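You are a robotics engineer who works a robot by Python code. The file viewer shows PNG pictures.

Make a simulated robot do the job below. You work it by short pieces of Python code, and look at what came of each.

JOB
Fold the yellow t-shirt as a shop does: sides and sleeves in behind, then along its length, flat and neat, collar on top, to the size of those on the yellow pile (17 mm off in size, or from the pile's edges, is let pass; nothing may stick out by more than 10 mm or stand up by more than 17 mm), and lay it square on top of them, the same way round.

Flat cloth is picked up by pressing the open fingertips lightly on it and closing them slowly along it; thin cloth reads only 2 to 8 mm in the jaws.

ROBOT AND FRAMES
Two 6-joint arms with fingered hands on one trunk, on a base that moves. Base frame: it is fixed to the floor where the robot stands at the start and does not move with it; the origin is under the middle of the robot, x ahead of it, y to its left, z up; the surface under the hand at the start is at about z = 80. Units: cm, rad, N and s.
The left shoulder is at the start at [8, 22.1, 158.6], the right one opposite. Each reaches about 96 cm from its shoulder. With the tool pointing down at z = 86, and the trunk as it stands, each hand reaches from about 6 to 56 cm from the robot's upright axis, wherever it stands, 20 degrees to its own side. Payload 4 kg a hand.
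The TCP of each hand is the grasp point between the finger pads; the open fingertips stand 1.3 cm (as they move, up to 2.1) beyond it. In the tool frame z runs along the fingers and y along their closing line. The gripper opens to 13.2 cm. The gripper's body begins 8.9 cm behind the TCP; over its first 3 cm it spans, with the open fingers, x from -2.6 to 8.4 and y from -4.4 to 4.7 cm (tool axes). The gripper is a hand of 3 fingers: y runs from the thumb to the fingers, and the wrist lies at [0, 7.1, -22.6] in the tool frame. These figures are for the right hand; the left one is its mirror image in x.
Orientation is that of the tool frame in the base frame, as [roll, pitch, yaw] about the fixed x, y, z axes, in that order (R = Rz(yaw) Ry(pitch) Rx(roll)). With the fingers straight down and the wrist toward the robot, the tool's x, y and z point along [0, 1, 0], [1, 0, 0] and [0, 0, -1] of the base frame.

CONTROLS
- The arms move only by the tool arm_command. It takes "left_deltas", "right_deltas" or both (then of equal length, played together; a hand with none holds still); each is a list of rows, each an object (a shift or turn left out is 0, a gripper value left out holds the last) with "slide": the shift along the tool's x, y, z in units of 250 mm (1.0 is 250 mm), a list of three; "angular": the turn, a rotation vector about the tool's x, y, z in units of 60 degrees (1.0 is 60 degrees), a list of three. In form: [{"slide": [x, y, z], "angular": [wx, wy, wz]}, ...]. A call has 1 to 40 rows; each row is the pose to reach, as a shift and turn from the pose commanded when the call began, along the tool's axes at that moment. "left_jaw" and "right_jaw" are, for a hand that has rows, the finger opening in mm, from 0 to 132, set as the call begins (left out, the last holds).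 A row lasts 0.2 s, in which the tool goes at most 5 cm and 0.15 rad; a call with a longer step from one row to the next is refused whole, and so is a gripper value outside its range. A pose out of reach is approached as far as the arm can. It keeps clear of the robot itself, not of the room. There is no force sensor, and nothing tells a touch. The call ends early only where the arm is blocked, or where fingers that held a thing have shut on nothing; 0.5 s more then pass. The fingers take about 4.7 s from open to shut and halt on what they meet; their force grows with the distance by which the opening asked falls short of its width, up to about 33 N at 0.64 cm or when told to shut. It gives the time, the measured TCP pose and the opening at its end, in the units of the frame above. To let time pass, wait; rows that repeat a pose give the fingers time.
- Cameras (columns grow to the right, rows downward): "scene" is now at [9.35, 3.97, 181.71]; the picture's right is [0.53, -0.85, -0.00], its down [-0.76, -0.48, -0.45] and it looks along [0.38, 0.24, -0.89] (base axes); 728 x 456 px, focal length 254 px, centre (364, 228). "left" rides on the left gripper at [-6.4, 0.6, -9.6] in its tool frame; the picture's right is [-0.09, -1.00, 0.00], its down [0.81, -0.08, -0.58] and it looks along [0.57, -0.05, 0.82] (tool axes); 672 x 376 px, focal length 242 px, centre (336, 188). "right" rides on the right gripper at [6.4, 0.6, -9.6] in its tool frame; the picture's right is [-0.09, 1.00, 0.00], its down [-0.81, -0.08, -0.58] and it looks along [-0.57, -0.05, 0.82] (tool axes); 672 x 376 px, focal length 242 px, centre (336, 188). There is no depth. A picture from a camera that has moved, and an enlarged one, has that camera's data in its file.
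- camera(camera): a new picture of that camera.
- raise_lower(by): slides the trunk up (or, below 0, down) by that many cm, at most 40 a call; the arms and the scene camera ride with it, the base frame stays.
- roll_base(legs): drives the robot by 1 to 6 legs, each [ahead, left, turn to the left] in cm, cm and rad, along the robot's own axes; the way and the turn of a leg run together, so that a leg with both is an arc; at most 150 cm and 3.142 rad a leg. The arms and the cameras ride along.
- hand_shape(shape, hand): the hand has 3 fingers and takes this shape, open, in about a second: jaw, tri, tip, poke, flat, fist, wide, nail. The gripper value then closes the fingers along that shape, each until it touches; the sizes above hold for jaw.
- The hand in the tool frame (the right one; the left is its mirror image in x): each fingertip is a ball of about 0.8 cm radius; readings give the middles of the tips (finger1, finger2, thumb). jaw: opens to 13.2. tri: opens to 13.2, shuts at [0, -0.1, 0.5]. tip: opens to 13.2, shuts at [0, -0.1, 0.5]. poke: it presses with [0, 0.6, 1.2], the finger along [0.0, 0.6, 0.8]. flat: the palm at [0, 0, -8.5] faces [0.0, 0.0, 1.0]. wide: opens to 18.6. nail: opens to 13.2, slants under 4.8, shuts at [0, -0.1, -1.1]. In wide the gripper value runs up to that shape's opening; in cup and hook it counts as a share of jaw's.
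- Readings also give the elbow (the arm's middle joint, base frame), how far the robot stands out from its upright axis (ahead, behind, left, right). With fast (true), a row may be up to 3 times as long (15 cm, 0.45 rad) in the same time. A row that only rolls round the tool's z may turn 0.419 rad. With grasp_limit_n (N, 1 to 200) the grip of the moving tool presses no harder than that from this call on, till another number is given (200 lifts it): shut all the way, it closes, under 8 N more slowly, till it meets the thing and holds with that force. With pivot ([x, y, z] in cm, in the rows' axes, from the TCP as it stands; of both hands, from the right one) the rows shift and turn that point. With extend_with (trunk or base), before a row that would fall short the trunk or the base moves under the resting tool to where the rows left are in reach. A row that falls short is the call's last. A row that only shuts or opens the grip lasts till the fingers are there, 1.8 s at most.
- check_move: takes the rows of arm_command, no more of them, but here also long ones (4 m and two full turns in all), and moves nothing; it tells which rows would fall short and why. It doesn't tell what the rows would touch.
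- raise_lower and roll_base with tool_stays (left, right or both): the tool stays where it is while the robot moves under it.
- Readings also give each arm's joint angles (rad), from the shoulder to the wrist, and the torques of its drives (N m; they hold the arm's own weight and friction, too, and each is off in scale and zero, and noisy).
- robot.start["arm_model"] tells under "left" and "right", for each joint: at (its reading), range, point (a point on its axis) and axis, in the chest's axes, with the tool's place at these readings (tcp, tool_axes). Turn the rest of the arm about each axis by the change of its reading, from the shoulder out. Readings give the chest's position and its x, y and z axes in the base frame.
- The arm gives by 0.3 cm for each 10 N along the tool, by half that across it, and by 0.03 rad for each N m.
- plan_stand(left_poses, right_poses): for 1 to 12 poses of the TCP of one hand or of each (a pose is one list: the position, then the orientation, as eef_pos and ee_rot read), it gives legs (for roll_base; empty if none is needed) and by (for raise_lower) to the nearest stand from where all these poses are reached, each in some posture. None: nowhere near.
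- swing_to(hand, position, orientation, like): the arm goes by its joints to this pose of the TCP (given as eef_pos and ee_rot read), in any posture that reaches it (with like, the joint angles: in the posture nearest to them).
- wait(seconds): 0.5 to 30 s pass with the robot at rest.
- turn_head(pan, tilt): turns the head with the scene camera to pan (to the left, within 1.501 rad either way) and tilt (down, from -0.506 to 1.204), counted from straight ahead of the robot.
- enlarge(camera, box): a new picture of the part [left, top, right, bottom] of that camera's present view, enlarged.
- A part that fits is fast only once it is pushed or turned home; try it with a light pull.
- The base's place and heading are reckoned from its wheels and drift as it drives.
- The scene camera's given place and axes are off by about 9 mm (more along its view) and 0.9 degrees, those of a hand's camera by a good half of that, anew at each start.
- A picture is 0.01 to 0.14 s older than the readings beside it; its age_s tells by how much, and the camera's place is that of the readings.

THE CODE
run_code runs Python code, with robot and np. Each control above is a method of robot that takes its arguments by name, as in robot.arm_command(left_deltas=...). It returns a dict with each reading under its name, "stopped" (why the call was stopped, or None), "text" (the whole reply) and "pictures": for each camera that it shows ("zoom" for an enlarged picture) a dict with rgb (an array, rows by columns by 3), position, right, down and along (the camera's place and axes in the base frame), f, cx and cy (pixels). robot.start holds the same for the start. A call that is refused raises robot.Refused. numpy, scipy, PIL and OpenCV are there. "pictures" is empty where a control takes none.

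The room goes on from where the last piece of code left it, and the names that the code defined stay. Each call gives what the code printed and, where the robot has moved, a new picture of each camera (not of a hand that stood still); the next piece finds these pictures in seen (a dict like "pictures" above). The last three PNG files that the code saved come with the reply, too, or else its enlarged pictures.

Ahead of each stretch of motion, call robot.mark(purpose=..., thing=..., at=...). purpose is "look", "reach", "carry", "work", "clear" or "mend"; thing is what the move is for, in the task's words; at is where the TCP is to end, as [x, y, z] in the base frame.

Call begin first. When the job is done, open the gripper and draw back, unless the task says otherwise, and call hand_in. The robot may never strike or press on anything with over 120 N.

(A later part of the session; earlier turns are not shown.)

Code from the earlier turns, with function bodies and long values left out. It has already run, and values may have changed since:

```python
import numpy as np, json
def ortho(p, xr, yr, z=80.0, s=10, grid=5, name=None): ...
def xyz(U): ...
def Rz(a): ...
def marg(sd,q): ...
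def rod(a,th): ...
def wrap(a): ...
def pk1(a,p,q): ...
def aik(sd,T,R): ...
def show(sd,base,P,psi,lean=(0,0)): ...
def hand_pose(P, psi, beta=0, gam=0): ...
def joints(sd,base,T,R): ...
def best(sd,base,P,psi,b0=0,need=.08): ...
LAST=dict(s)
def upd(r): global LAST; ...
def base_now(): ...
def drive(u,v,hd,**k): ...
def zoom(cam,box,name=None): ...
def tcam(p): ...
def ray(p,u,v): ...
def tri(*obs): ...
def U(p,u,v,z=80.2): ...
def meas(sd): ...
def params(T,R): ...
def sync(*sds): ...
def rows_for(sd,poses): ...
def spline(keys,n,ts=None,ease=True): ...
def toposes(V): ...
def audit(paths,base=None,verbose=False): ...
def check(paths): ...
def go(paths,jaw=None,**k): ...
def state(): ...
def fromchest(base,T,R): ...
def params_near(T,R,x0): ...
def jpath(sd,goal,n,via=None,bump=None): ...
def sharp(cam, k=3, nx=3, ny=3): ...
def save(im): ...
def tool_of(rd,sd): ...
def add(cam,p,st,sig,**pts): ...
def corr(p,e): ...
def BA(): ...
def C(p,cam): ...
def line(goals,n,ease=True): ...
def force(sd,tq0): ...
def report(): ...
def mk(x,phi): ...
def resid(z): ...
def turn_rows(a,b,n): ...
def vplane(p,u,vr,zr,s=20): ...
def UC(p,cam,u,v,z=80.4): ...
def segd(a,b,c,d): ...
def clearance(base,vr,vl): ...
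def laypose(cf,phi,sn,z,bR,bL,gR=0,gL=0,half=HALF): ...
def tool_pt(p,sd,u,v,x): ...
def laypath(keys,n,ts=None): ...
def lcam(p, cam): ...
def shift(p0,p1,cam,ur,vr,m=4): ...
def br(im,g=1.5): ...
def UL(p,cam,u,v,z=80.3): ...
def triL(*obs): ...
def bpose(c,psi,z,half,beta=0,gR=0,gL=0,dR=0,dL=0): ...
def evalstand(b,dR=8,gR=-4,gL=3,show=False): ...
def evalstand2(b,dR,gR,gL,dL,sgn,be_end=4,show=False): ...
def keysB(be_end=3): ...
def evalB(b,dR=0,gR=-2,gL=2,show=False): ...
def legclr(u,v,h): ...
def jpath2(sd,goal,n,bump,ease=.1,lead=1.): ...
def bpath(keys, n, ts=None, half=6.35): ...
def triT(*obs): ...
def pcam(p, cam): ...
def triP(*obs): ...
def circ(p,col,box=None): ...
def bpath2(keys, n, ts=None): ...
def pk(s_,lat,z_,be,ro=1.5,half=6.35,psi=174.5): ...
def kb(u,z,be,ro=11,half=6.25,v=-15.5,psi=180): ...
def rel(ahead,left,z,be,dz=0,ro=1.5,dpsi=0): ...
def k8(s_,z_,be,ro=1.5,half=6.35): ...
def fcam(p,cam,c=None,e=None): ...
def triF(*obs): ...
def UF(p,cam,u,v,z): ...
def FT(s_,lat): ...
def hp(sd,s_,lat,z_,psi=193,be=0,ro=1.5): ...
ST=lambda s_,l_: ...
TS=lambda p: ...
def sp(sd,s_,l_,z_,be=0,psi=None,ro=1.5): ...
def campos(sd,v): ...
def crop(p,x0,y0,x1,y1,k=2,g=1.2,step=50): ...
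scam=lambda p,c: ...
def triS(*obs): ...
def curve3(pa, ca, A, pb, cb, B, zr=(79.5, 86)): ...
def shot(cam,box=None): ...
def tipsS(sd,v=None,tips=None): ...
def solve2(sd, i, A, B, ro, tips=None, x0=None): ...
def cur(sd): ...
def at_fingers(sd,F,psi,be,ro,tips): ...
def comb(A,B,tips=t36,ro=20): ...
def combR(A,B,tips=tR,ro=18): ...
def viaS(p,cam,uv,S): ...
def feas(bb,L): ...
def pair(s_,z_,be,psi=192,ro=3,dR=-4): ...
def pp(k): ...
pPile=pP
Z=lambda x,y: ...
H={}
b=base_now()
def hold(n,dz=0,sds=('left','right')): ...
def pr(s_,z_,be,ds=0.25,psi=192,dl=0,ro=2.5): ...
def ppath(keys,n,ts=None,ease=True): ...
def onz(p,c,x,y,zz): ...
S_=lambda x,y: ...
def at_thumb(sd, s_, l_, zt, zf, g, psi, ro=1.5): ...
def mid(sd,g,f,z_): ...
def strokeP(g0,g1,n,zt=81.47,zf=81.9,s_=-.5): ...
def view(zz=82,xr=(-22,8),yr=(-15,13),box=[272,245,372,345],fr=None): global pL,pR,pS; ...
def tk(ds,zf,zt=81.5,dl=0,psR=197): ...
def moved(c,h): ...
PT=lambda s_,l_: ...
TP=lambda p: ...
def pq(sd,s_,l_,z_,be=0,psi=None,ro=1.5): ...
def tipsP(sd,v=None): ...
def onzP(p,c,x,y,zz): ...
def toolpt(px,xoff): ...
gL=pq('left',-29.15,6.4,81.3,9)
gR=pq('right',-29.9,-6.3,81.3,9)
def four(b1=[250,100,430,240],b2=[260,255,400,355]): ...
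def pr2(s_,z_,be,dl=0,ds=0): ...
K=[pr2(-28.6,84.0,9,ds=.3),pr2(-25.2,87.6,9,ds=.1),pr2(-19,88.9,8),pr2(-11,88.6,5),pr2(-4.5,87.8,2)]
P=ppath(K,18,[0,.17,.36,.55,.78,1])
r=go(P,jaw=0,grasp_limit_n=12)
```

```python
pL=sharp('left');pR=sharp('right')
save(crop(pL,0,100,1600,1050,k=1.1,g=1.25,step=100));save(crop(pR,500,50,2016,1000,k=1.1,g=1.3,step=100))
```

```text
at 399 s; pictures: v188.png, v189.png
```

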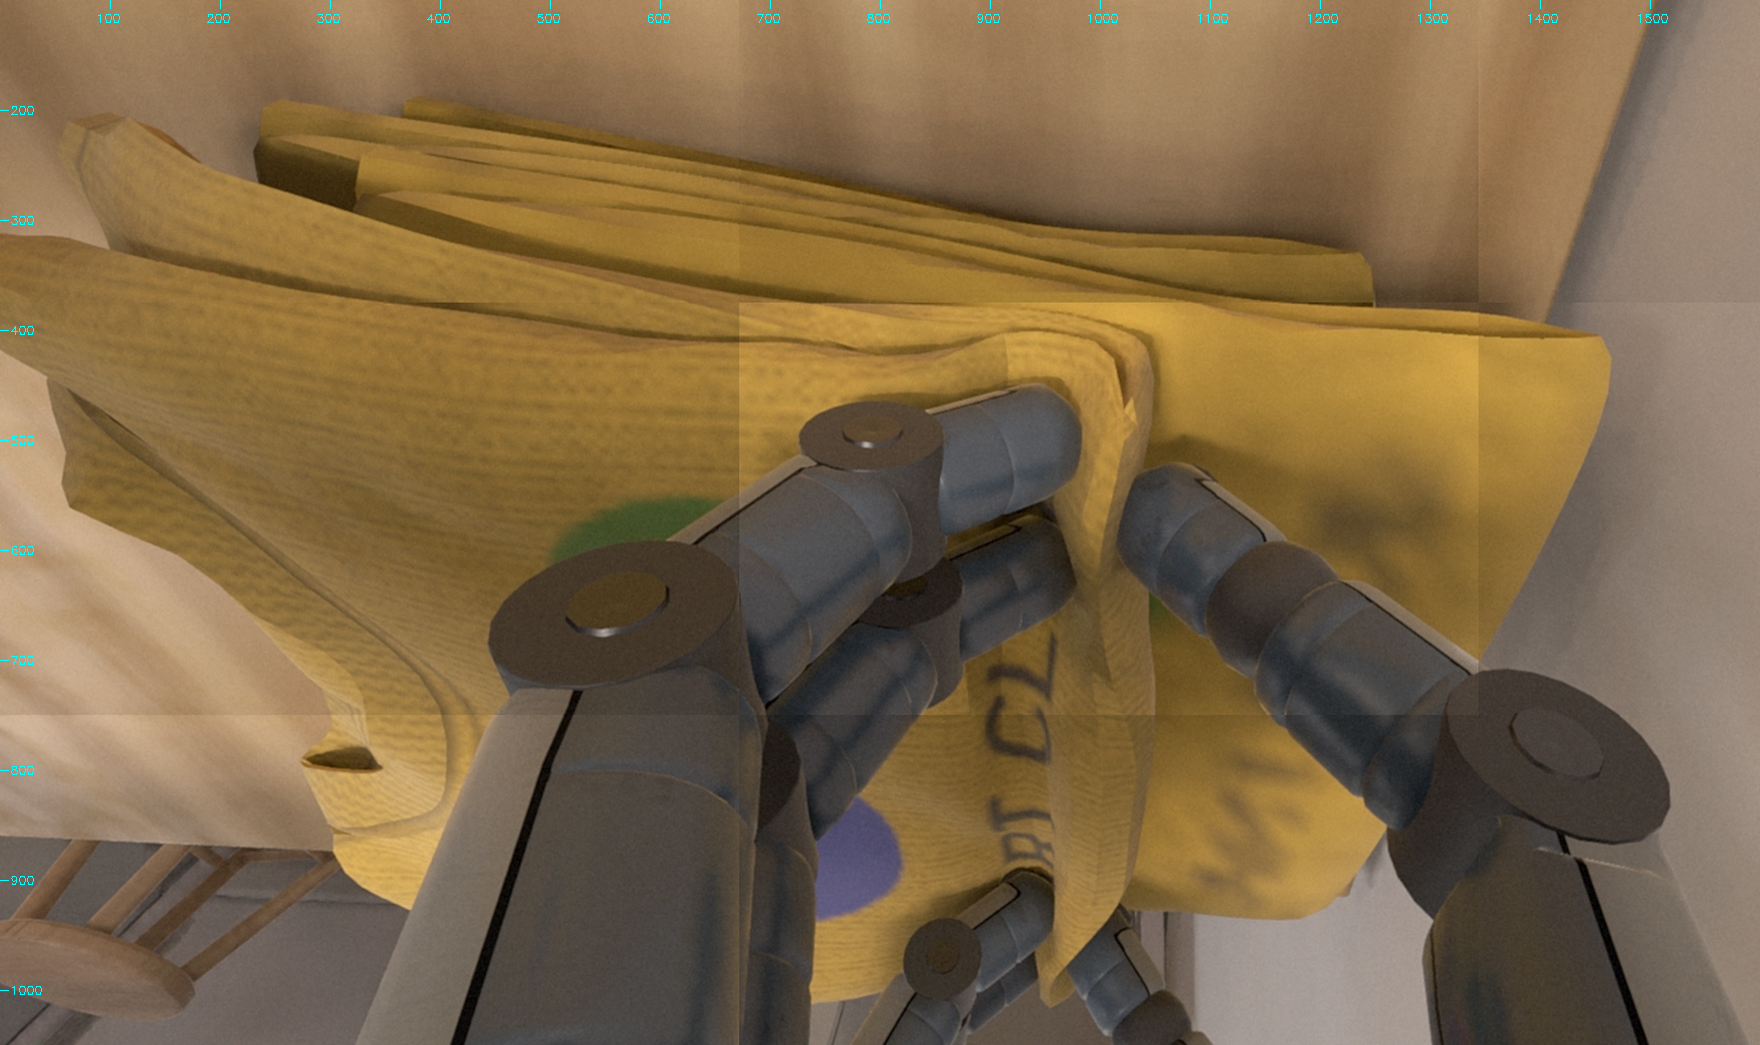

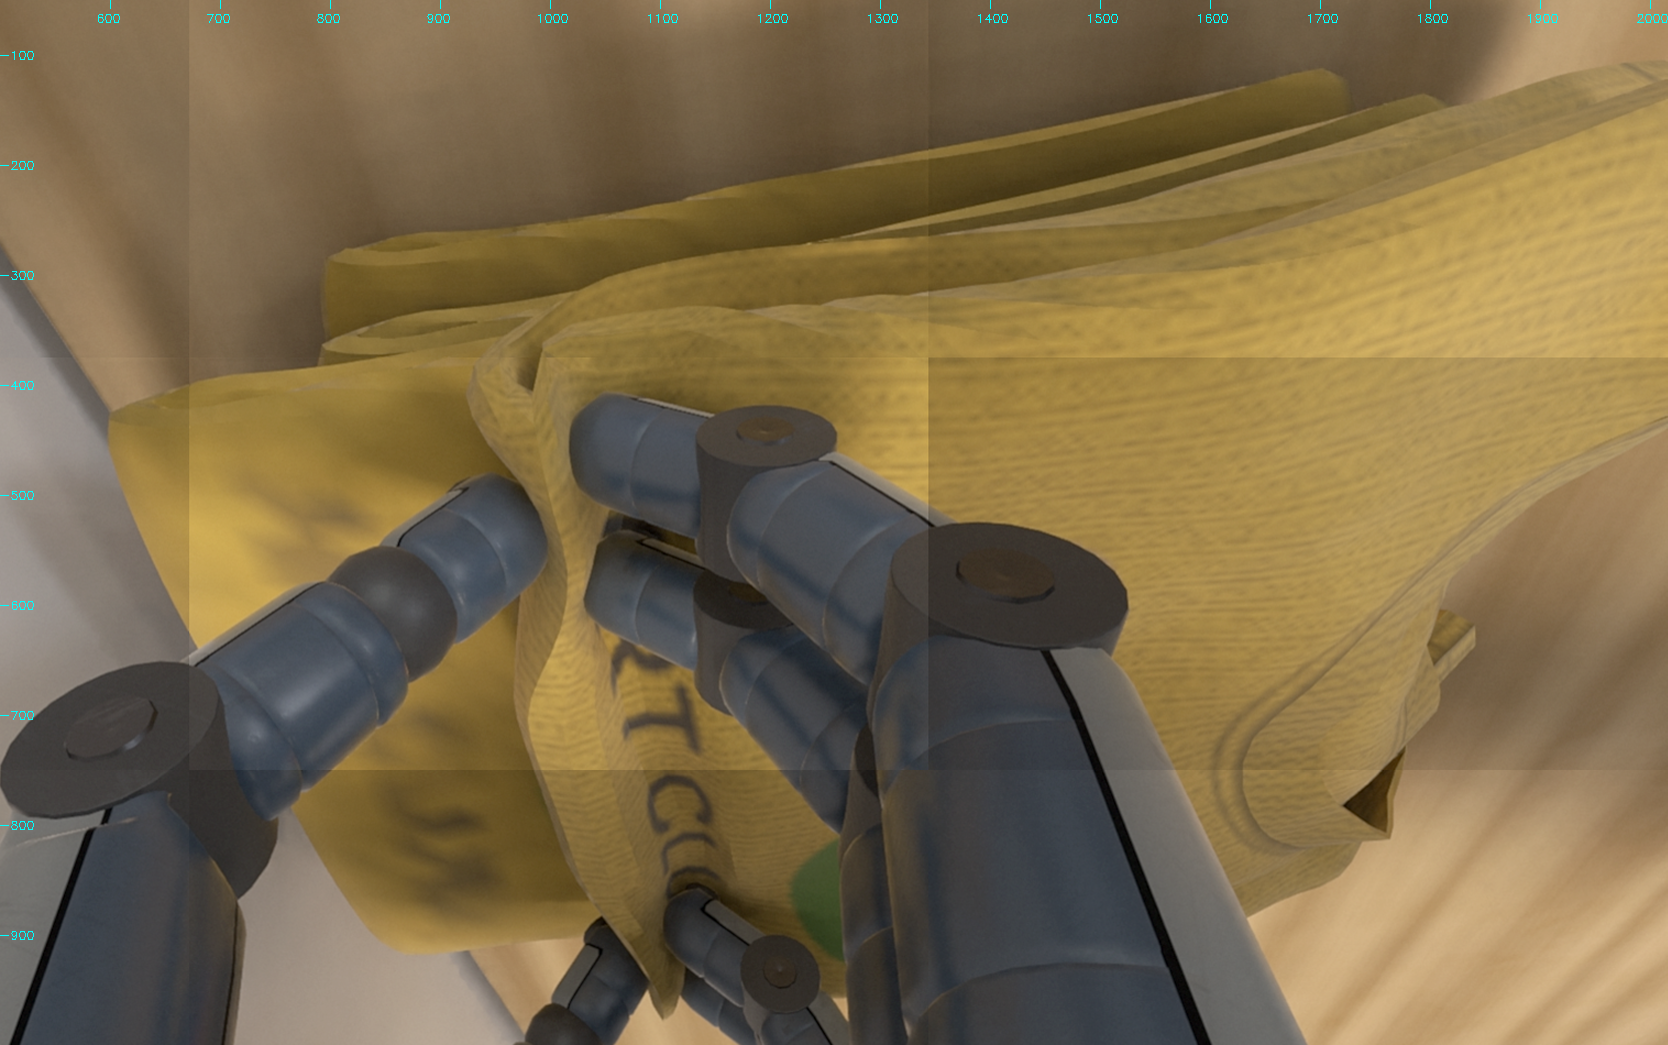

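```python
print('top far L',triP((pL,'left',1462,412),(pR,'right',858,912)))
print('top far R',triP((pR,'right',600,428),(pL,'left',1190,932)))
for nm,p,c,x,y,zz in (('top far L',pL,'left',1462,412,84.8),('top far R',pR,'right',600,428,84.8),('2nd far L',pL,'left',1243,335,83.0),('2nd far R',pR,'right',792,365,83.0),('1st far R',pR,'right',798,285,81.3),
   ('1st near L',pL,'left',370,192,80.6),('2nd near L low',pL,'left',240,196,82.3),('2nd near L up',pL,'left',236,226,83.1),('top near L low',pL,'left',330,243,84.0),('top near L up',pL,'left',325,285,84.9),('1st near R',pR,'right',1715,115,81.3),('2nd near R',pR,'right',1805,140,82.6)):
    print(nm,onzP(p,c,x,y,zz))
pS=shot('scene',[330,172,405,252])
a=ortho(pcam(pS,'scene'),(-28,6),(-14,14),z=85.3,s=28,grid=2);a0=ortho(pcam(pPile,'scene'),(-28,6),(-14,14),z=85.3,s=28,grid=2)
save(br(np.hstack([a0,a]),1.15))
print(pcam(pL,'left')['position'],pcam(pR,'right')['position'])
```

```text
top far L (array([ 2.68,  9.09, 85.5 ]), 0.03)
top far R (array([ 2.3 , -8.3 , 85.71]), 0.05)
top far L [ 3.16  8.83 84.8 ]
top far R [ 2.82 -7.97 84.8 ]
2nd far L [-0.62  9.2  83.  ]
2nd far R [-0.64 -7.92 83.  ]
1st far R [-0.82 -9.08 81.3 ]
1st near L [-19.44   9.27  80.6 ]
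2nd near L low [-20.69   9.32  82.3 ]
2nd near L up [-20.23   8.97  83.1 ]
top near L low [-17.68   9.16  84.  ]
top near L up [-17.25   8.71  84.9 ]
1st near R [-19.96  -9.    81.3 ]
2nd near R [-20.74  -8.56  82.6 ]
[-5.14 13.53 97.57] [ -5.6  -12.82  98.  ]
at 399 s; pictures: v190.png
```

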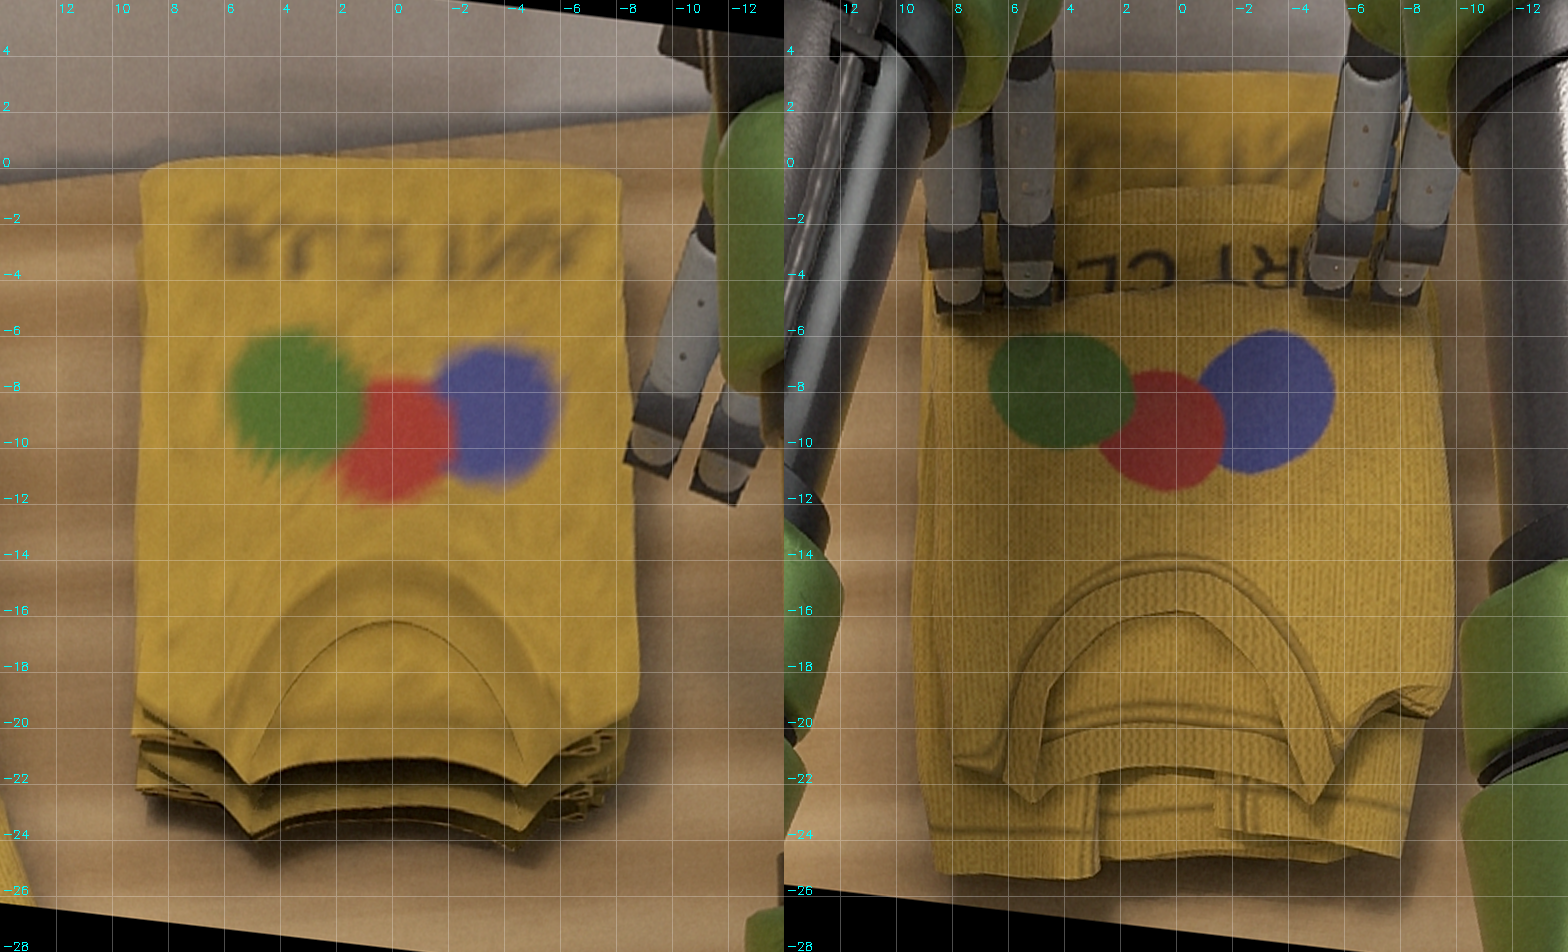

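```python
def triO(pt,*obs,ps=None):
    o=pcam(ps or pS,'scene')['position'];d=np.array(pt,float)-o;rs=[(o,d/np.linalg.norm(d))]+[ray(pcam(p,c),u,v) for p,c,u,v in obs]
    A=np.zeros((3,3));bb=np.zeros(3)
    for o,d in rs:
        M=np.eye(3)-np.outer(d,d);A+=M;bb+=M@o
    X=np.linalg.solve(A,bb);return X.round(2),round(float(max(np.linalg.norm(np.cross(X-o,d)) for o,d in rs)),2)
print(pcam(pS,'scene')['position'])
print('hem L',triO((-25.3,8.6,85.3),(pL,'left',60,212)))
print('tip L',triO((-22.7,5.15,85.3),(pL,'left',60,556),(pR,'right',1763,810)))
print('tip L',triO((-22.7,5.15,85.3),(pL,'left',60,556)))
print('tip R',triO((-22.7,-4.8,85.3),(pL,'left',275,792)))
print('neck',triO((-14.0,0.2,85.3),(pL,'left',425,760),(pR,'right',1603,745)))
print('L flap hem',triO((-25.3,2.8,85.3),(pR,'right',1842,630)))
print('top far',triO((3.4,8.9,85.3),(pL,'left',1462,412)))
print(tipsP('left'),tipsP('right'))
```

```text
[-65.23   5.99 158.75]
hem L (array([-23.96,   8.72,  82.83]), 0.03)
tip L (array([-22.43,   4.98,  87.26]), 1.23)
tip L (array([-23.13,   4.37,  86.82]), 0.88)
tip R (array([-23.28,  -4.67,  86.34]), 0.03)
neck (array([-15.99,   0.59,  88.54]), 0.27)
L flap hem (array([-24.93,   2.85,  84.73]), 0.09)
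top far (array([ 2.87,  8.98, 85.6 ]), 0.21)
[[-6.23  7.52 88.06]
 [-6.05  5.15 88.  ]
 [-4.04  6.36 88.12]] [[-5.9  -7.38 87.96]
 [-5.62 -4.91 88.  ]
 [-3.8  -6.37 88.07]]
at 399 s; pictures: none, as the robot has not moved
```

```python
robot.mark(purpose='mend',thing='yellow pile',at=[float(x) for x in xyz([*PT(-7.5,0),86.7])])
P=ppath([pr2(-4.5,87.15,4)],3);r=go(P);TQ0={sd:np.array(LAST[sd+'_joint torques']) for sd in ('left','right')};report()
zz=87.15
for i in range(4):
    zz-=.22;r=go(ppath([pr2(-4.5,zz,4)],1));report()
    if min(force(s,TQ0[s]) for s in ('left','right'))>1.8: break
pL=shot('left');pR=shot('right');save(np.hstack([crop(pL,200,50,520,340,k=2.5,g=1.25),crop(pR,170,50,490,340,k=2.5,g=1.25)]))
```

```text
right cmd z 87.15 z 87.73 F -0.0 gap 0.18 [[1.18, 1.2, 0.55], [-1.3, 1.09, 0.57], [0.02, -0.82, 0.4]] [0.18, 19.44, -0.07, 1.69, 0.11, 0.48, 0.08]
left cmd z 87.15 z 87.69 F -0.0 gap 0.31 [[-1.11, 1.52, 0.37], [1.2, 1.22, 0.55], [-0.03, -0.64, 0.36]] [3.11, 13.31, -0.21, 2.73, -0.72, 1.59, 0.36]
right cmd z 86.93 z 87.71 F 2.2 gap 0.18 [[1.18, 1.2, 0.55], [-1.3, 1.09, 0.57], [0.02, -0.82, 0.4]] [-0.46, 16.74, -0.39, 1.12, 0.01, 0.53, 0.23]
left cmd z 86.93 z 87.67 F 1.8 gap 0.34 [[-1.11, 1.52, 0.37], [1.2, 1.22, 0.55], [-0.03, -0.64, 0.36]] [2.27, 11.63, -0.25, 2.1, -0.92, 1.47, 0.41]
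at 401 s; pictures: scene, v191.png
```

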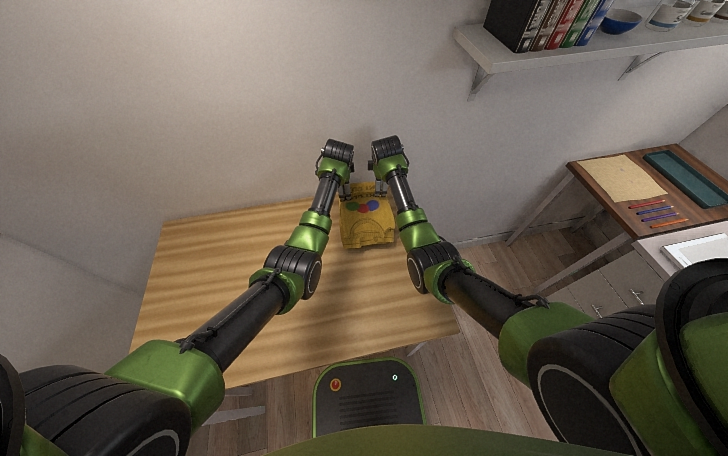

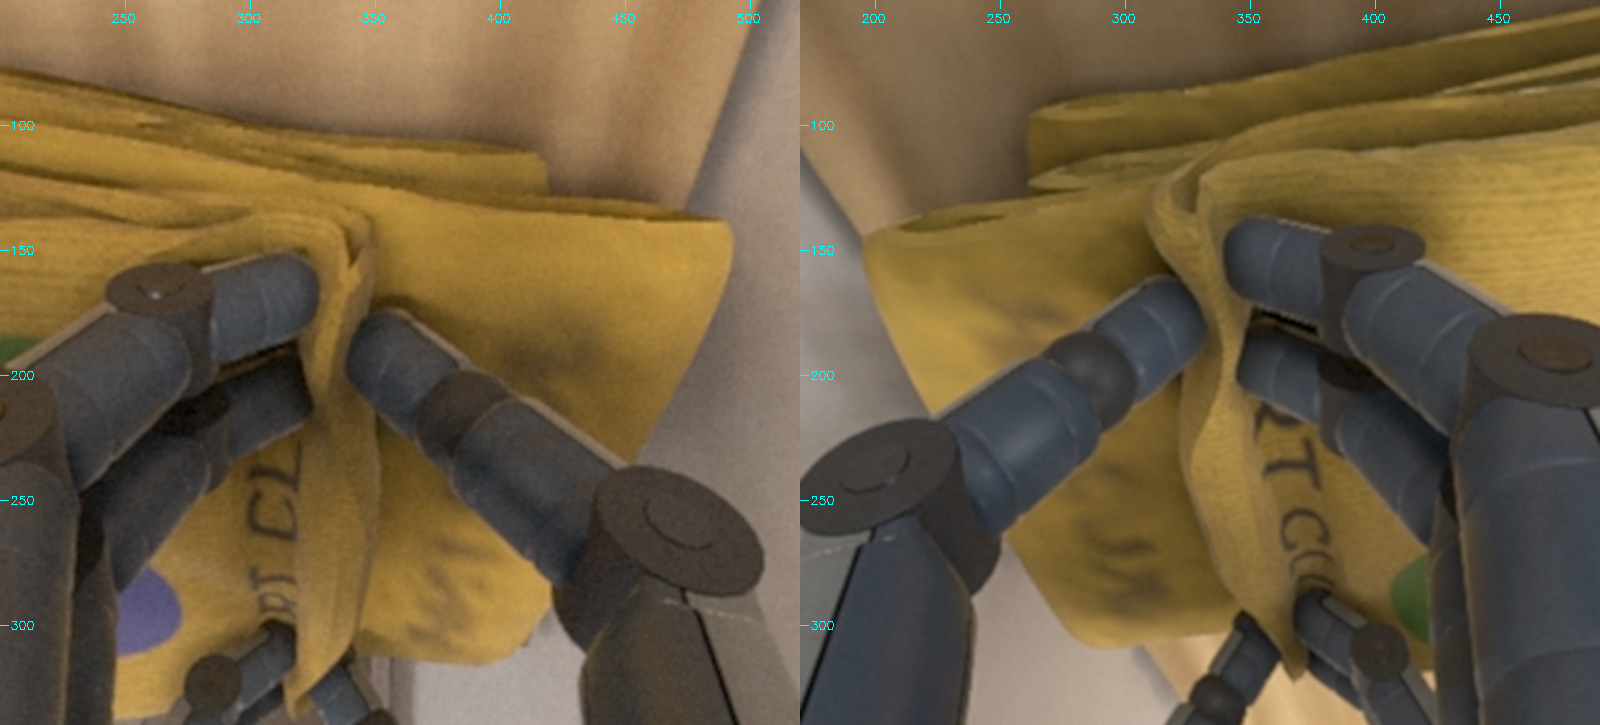

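```python
P=ppath([pr2(-4.55,87.35,4),pr2(-6.5,87.35,4)],6,[0,.3,1]);r=go(P);report();print(tipsP('left'),tipsP('right'))
pL=sharp('left');pR=sharp('right')
save(np.hstack([crop(pL,900,250,1600,1000,k=1.1,g=1.25,step=100),crop(pR,500,200,1200,950,k=1.1,g=1.3,step=100)]))
```

```text
right cmd z 87.35 z 87.73 F 2.9 gap 0.18 [[1.18, 0.92, 0.52], [-1.16, 0.95, 0.5], [0.0, -0.92, 0.39]] [-0.99, 16.3, -0.22, 2.04, 0.13, -0.76, 0.04]
left cmd z 87.35 z 87.69 F 4.3 gap 0.31 [[-1.15, 1.38, 0.43], [1.22, 1.12, 0.49], [0.1, -0.73, 0.32]] [-0.66, 11.71, -0.2, 3.4, 0.32, -1.25, 0.38]
[[-7.52  7.51 87.86]
 [-7.26  5.13 87.84]
 [-5.41  6.26 87.88]] [[-7.17 -7.36 87.78]
 [-7.04 -5.03 87.87]
 [-5.25 -6.32 87.84]]
at 402 s; pictures: scene, right, left, v192.png
```

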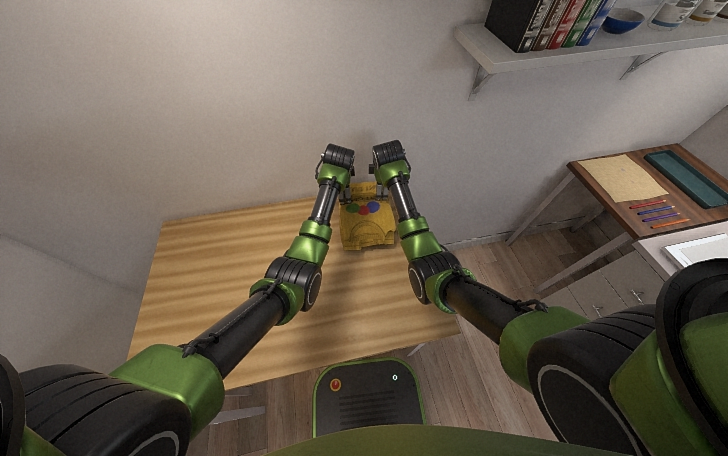

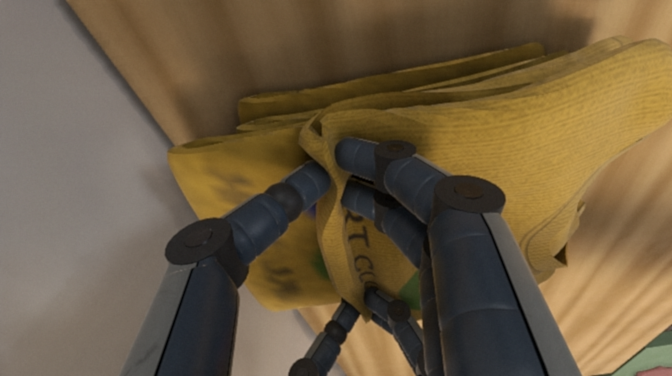

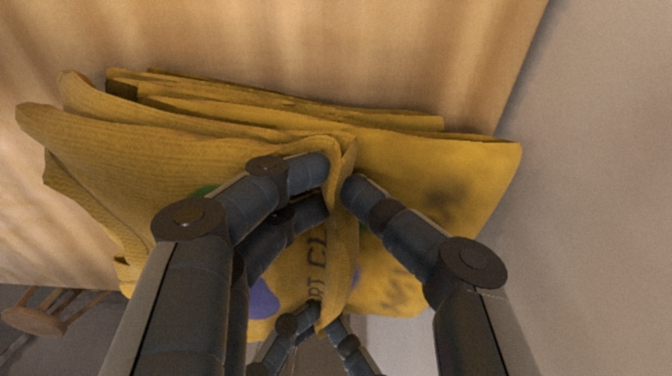

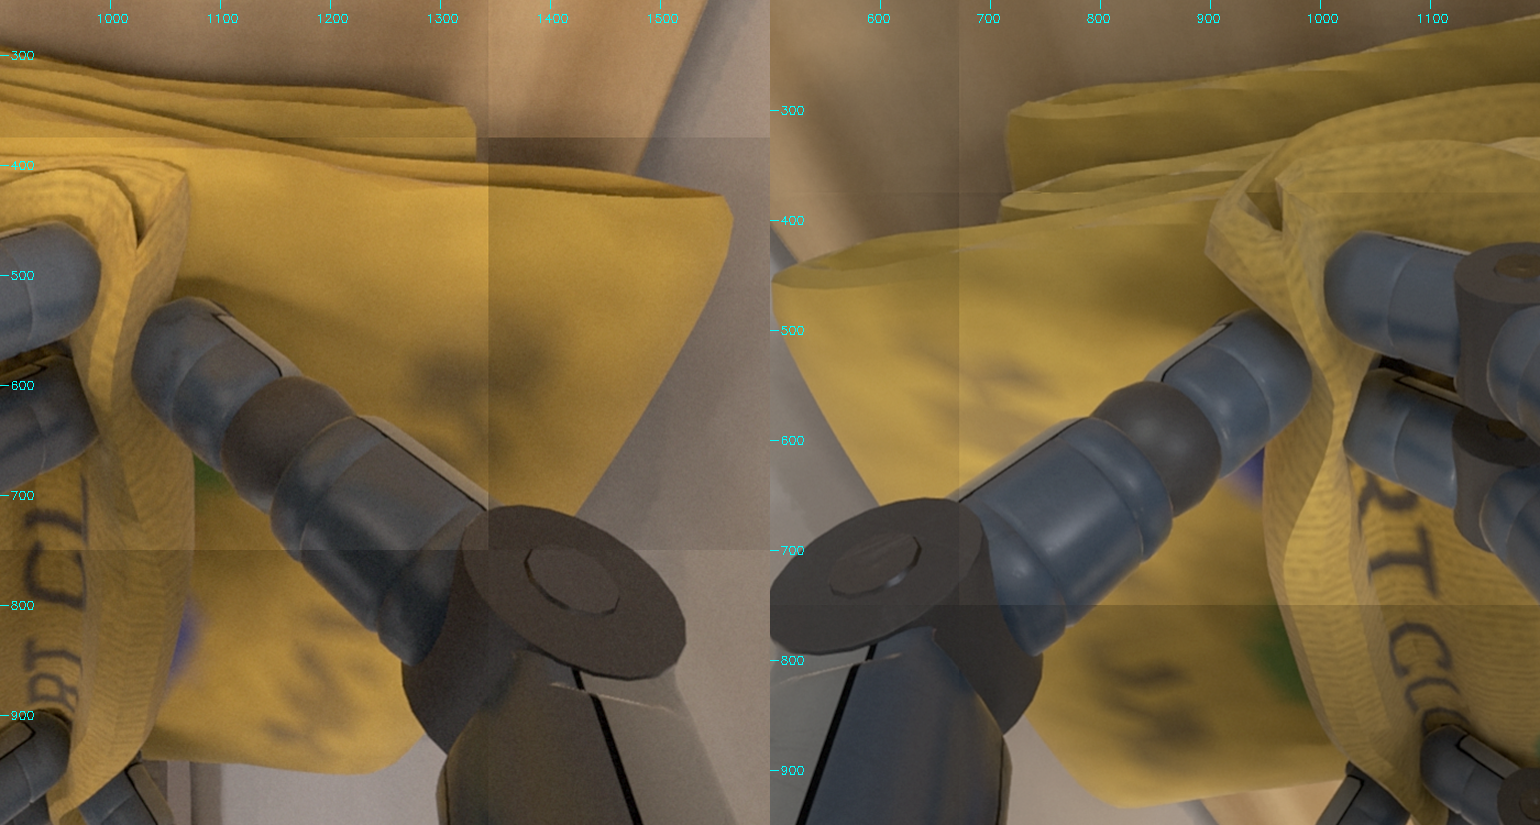

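```python
print('top far L',triP((pL,'left',1563,435),(pR,'right',820,930)))
robot.mark(purpose='carry',thing='yellow t-shirt',at=[float(x) for x in xyz([*PT(0.5,0),88.4])])
K=[pr2(-6.3,90,2,dl=.2),pr2(-6.5,94.5,-3,dl=.3),pr2(-5.5,98,-8,dl=.3)]
P=ppath(K,9,[0,.27,.65,1])
audit(P);print(feas(b,list(zip(P['left'],P['right']))[::2]));r=check(P);assert 'every row' in r['text']
r=go(P);print(r['stopped']);print(tipsP('left'),tipsP('right'))
view(zz=86.8,xr=(-28,6),yr=(-15,15),box=[325,160,415,260],fr=pcam)
```

```text
top far L (array([ 2.4 ,  9.18, 85.65]), 0.17)
left n 9 step 2.16 cm 0.044 rad min marg 0.22 at 8 over 0.0 dq 0.08 end [-0.37  0.61  1.49 -0.27 -1.3  -2.78]
right n 9 step 2.16 cm 0.044 rad min marg 0.09 at 8 over 0.0 dq 0.08 end [-0.2   0.54  1.6  -0.18 -1.33 -2.91]
['13|R0.10,0.0|L0.25,0.0', '13|R0.10,0.0|L0.24,0.0', '13|R0.10,0.0|L0.23,0.0', '13|R0.09,0.0|L0.22,0.0', '13|R0.09,0.0|L0.22,0.0']
every row is in reach
left fingertips at the last pose, as now bent (base frame): [[88.2, 11.0, 97.7], [88.9, 8.6, 97.7], [90.4, 10.1, 98.0]]
right fingertips at the last pose, as now bent (base frame): [[90.7, -3.8, 97.8], [90.6, -1.4, 97.8], [92.5, -2.5, 98.2]]
None
[[-6.87  7.79 97.69]
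 [-6.61  5.47 97.61]
 [-4.79  6.54 98.11]] [[-6.53 -7.14 97.78]
 [-6.42 -4.81 97.86]
 [-4.66 -6.09 98.21]]
at 405 s; pictures: scene, right, left, v193.png
```

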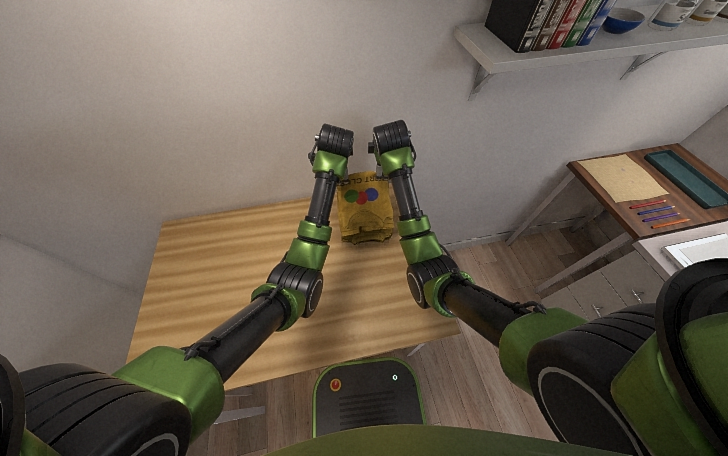

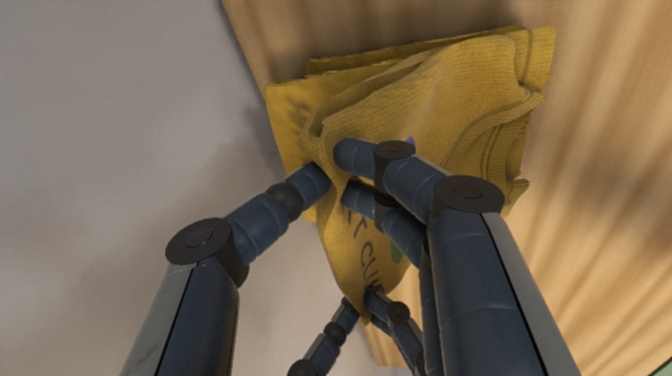

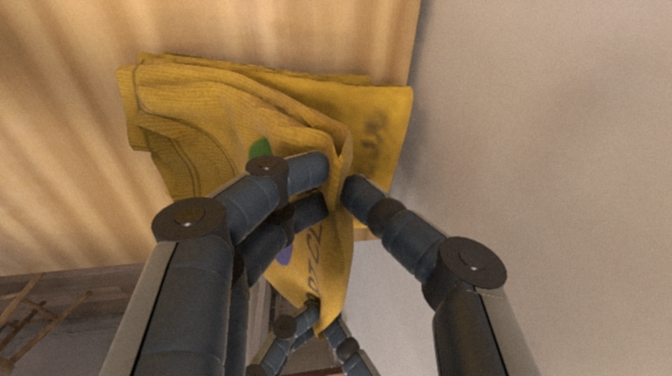

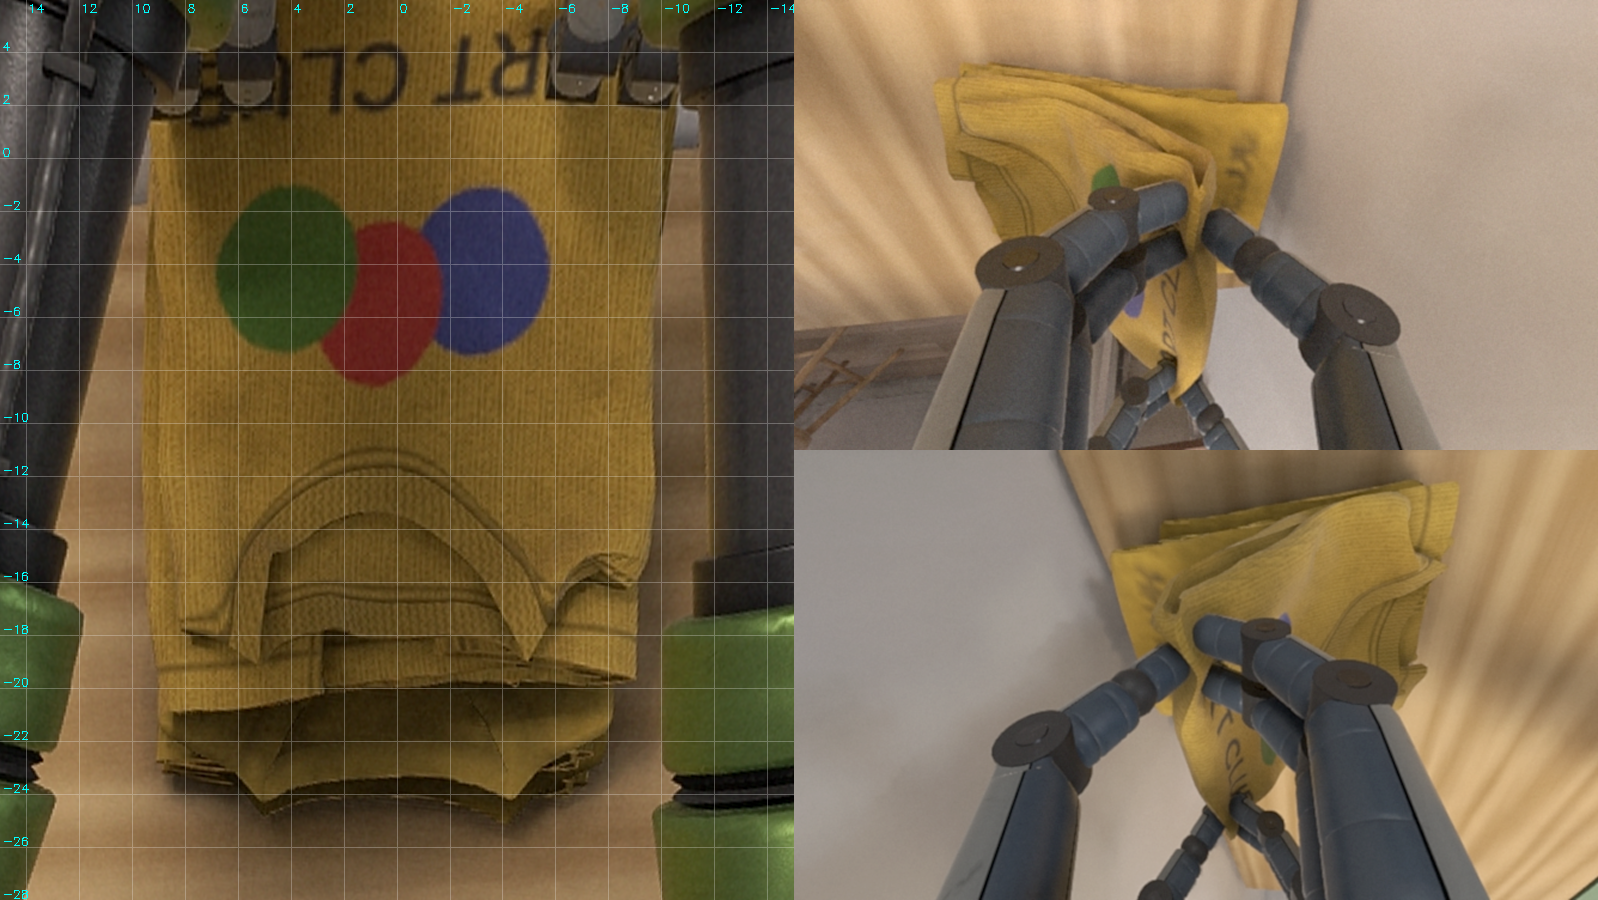

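```python
P=ppath([pr2(-6.6,101.2,-14,dl=.3)],4)
audit(P);r=check(P);assert 'every row' in r['text']
r=go(P);print(r['stopped']);print(tipsP('left'),tipsP('right'))
pS=shot('scene',[330,195,405,250]);pL=sharp('left');pR=sharp('right')
a=ortho(pcam(pS,'scene'),(-26,-6),(-12,12),z=86.8,s=36,grid=2)
save(np.vstack([np.hstack([br(a,1.2),np.zeros((720,736,3),np.uint8)]),np.hstack([crop(pL,400,150,1400,900,k=.8,g=1.25,step=100),crop(pR,700,100,1700,850,k=.8,g=1.3,step=100)])]))
```

```text
left n 4 step 1.17 cm 0.036 rad min marg 0.21 at 3 over 0.0 dq 0.05 end [-0.4   0.56  1.64 -0.32 -1.31 -2.79]
right n 4 step 1.17 cm 0.036 rad min marg 0.09 at 3 over 0.0 dq 0.05 end [-0.22  0.49  1.75 -0.2  -1.33 -2.91]
every row is in reach
left fingertips at the last pose, as now bent (base frame): [[87.1, 10.8, 100.7], [87.7, 8.4, 100.6], [89.3, 9.9, 101.3]]
right fingertips at the last pose, as now bent (base frame): [[89.6, -4.0, 100.8], [89.4, -1.6, 100.9], [91.3, -2.6, 101.4]]
None
[[ -8.02   7.75 100.68]
 [ -7.75   5.44 100.63]
 [ -5.99   6.52 101.31]] [[ -7.54  -7.11 100.81]
 [ -7.53  -4.81 100.91]
 [ -5.9   -6.1  101.42]]
at 406 s; pictures: scene, right, left, v194.png
```

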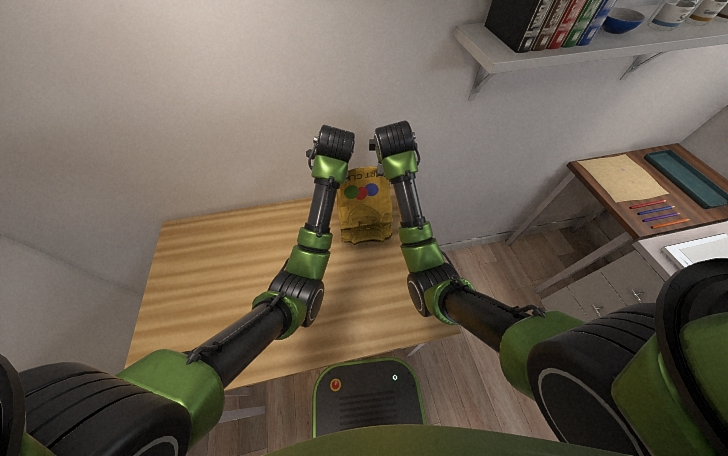

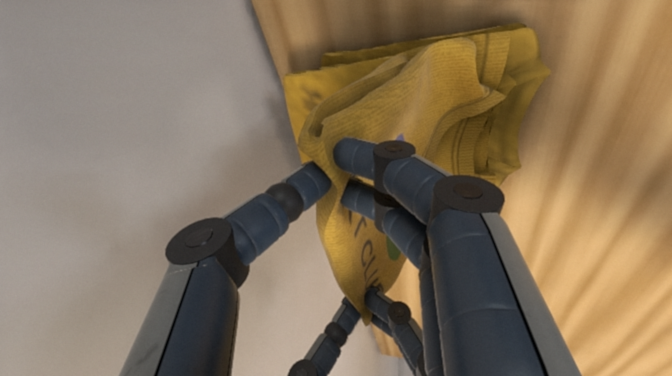

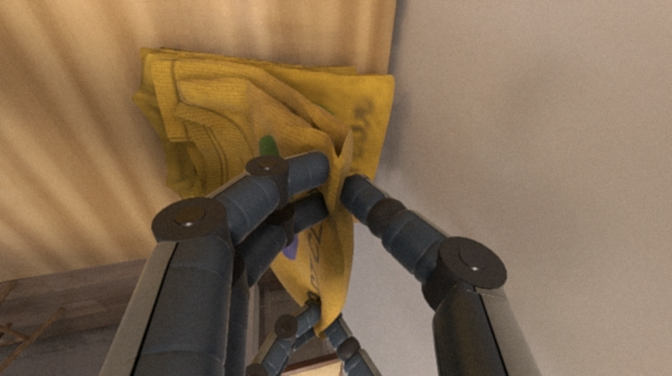

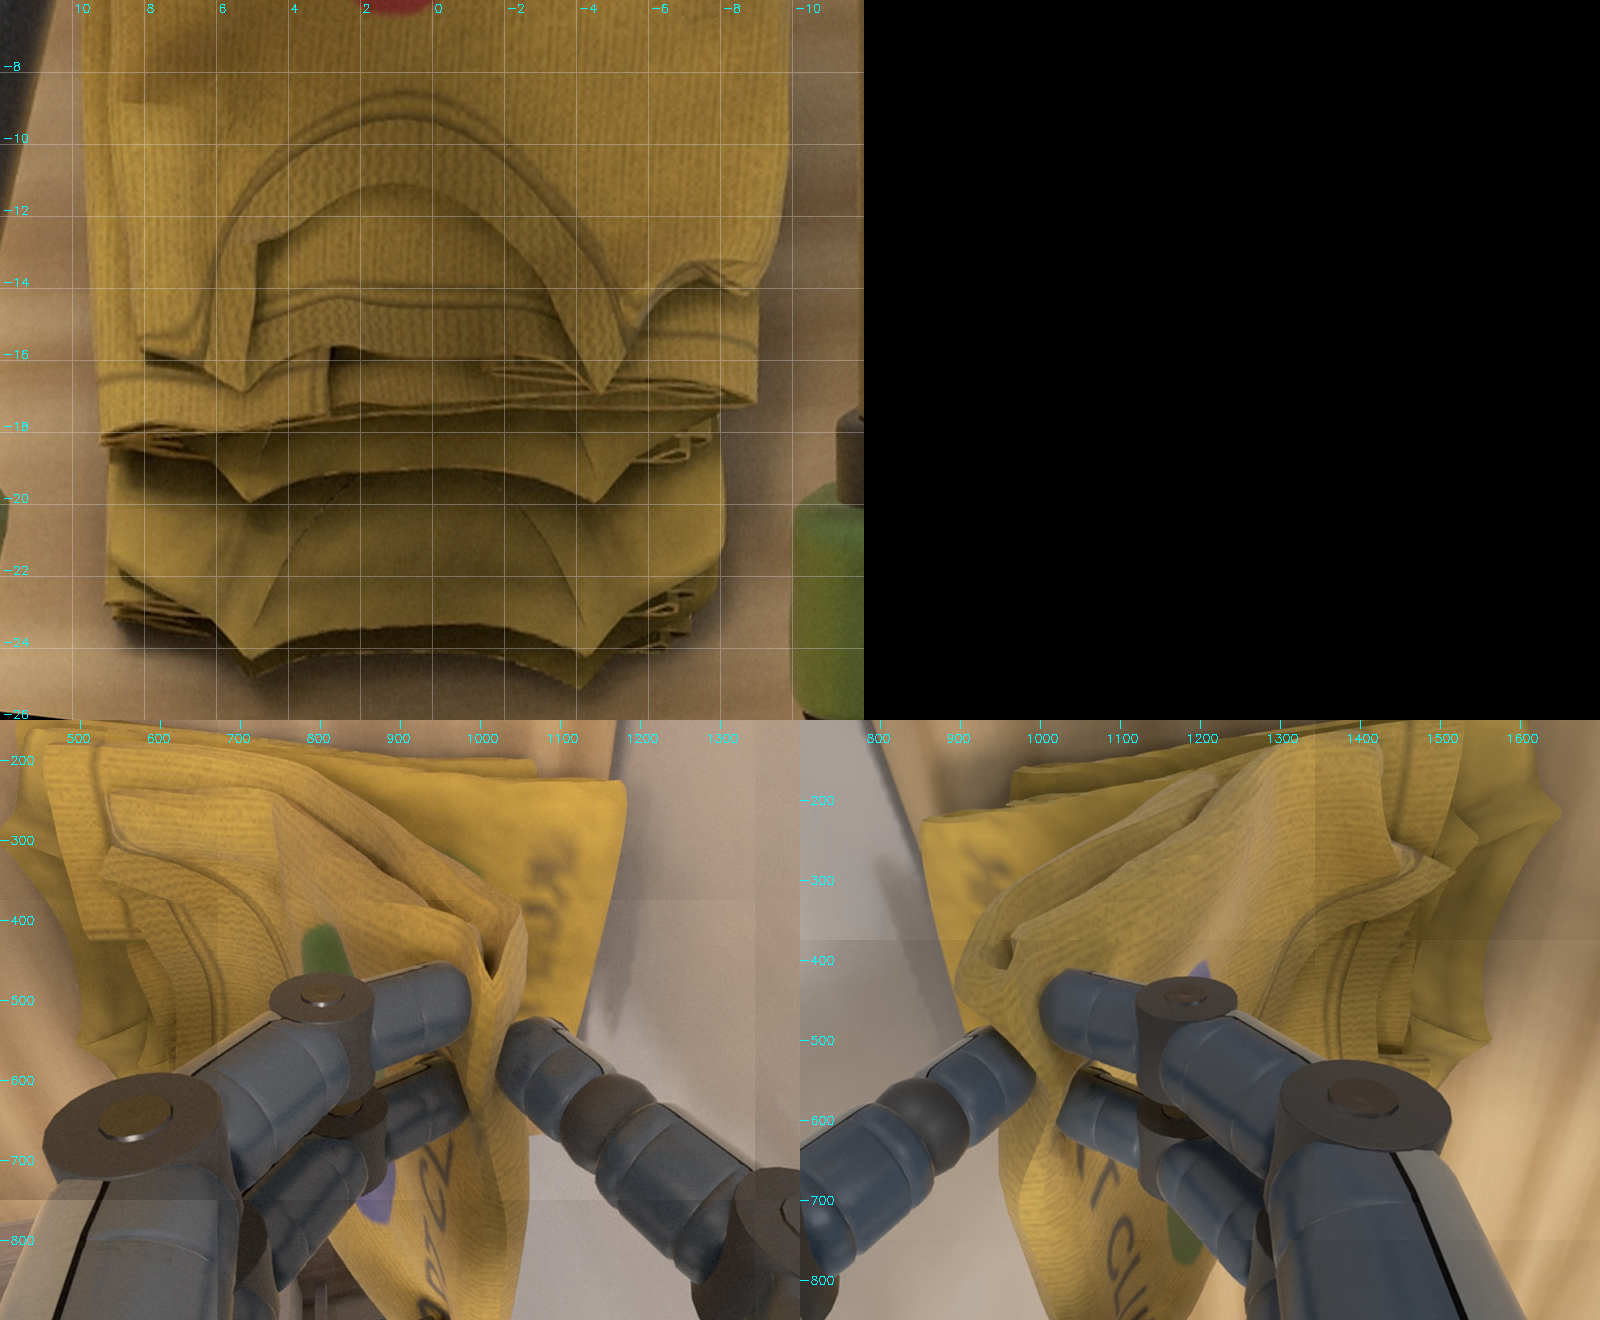

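```python
P=ppath([pr2(-12.5,99.6,-36,dl=.3)],7)
audit(P);print(feas(b,list(zip(P['left'],P['right']))[::2]));r=check(P);assert 'every row' in r['text']
r=go(P);print(r['stopped']);print(tipsP('left'),tipsP('right'))
pS=shot('scene',[330,195,405,250]);pL=sharp('left');pR=sharp('right')
a=ortho(pcam(pS,'scene'),(-26,-6),(-12,12),z=86.8,s=36,grid=2)
save(np.vstack([np.hstack([br(a,1.2),np.zeros((720,736,3),np.uint8)]),np.hstack([crop(pL,200,100,1400,1000,k=2/3,g=1.25,step=100),crop(pR,700,50,1900,950,k=2/3,g=1.3,step=100)])]))
```

```text
left n 7 step 1.43 cm 0.087 rad min marg 0.22 at 0 over 0.0 dq 0.08 end [-0.52  0.19  1.96 -0.62 -0.96 -2.59]
right n 7 step 1.43 cm 0.087 rad min marg 0.09 at 0 over 0.0 dq 0.10 end [-0.29  0.1   2.08 -0.41 -0.91 -2.78]
['13|R0.09,0.0|L0.22,0.0', '13|R0.11,0.0|L0.26,0.0', '13|R0.18,0.0|L0.35,0.0', '13|R0.22,0.0|L0.41,0.0']
every row is in reach
left fingertips at the last pose, as now bent (base frame): [[81.5, 9.9, 98.6], [82.1, 7.6, 98.6], [83.3, 9.0, 99.9]]
right fingertips at the last pose, as now bent (base frame): [[84.1, -4.8, 98.9], [83.7, -2.5, 98.9], [85.2, -3.6, 100.0]]
None
[[-13.62   7.83  98.7 ]
 [-13.4    5.43  98.68]
 [-12.03   6.49  99.98]] [[-13.5   -7.11  99.03]
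 [-13.28  -4.78  98.97]
 [-11.98  -6.04 100.09]]
at 408 s; pictures: scene, right, left, v195.png
```

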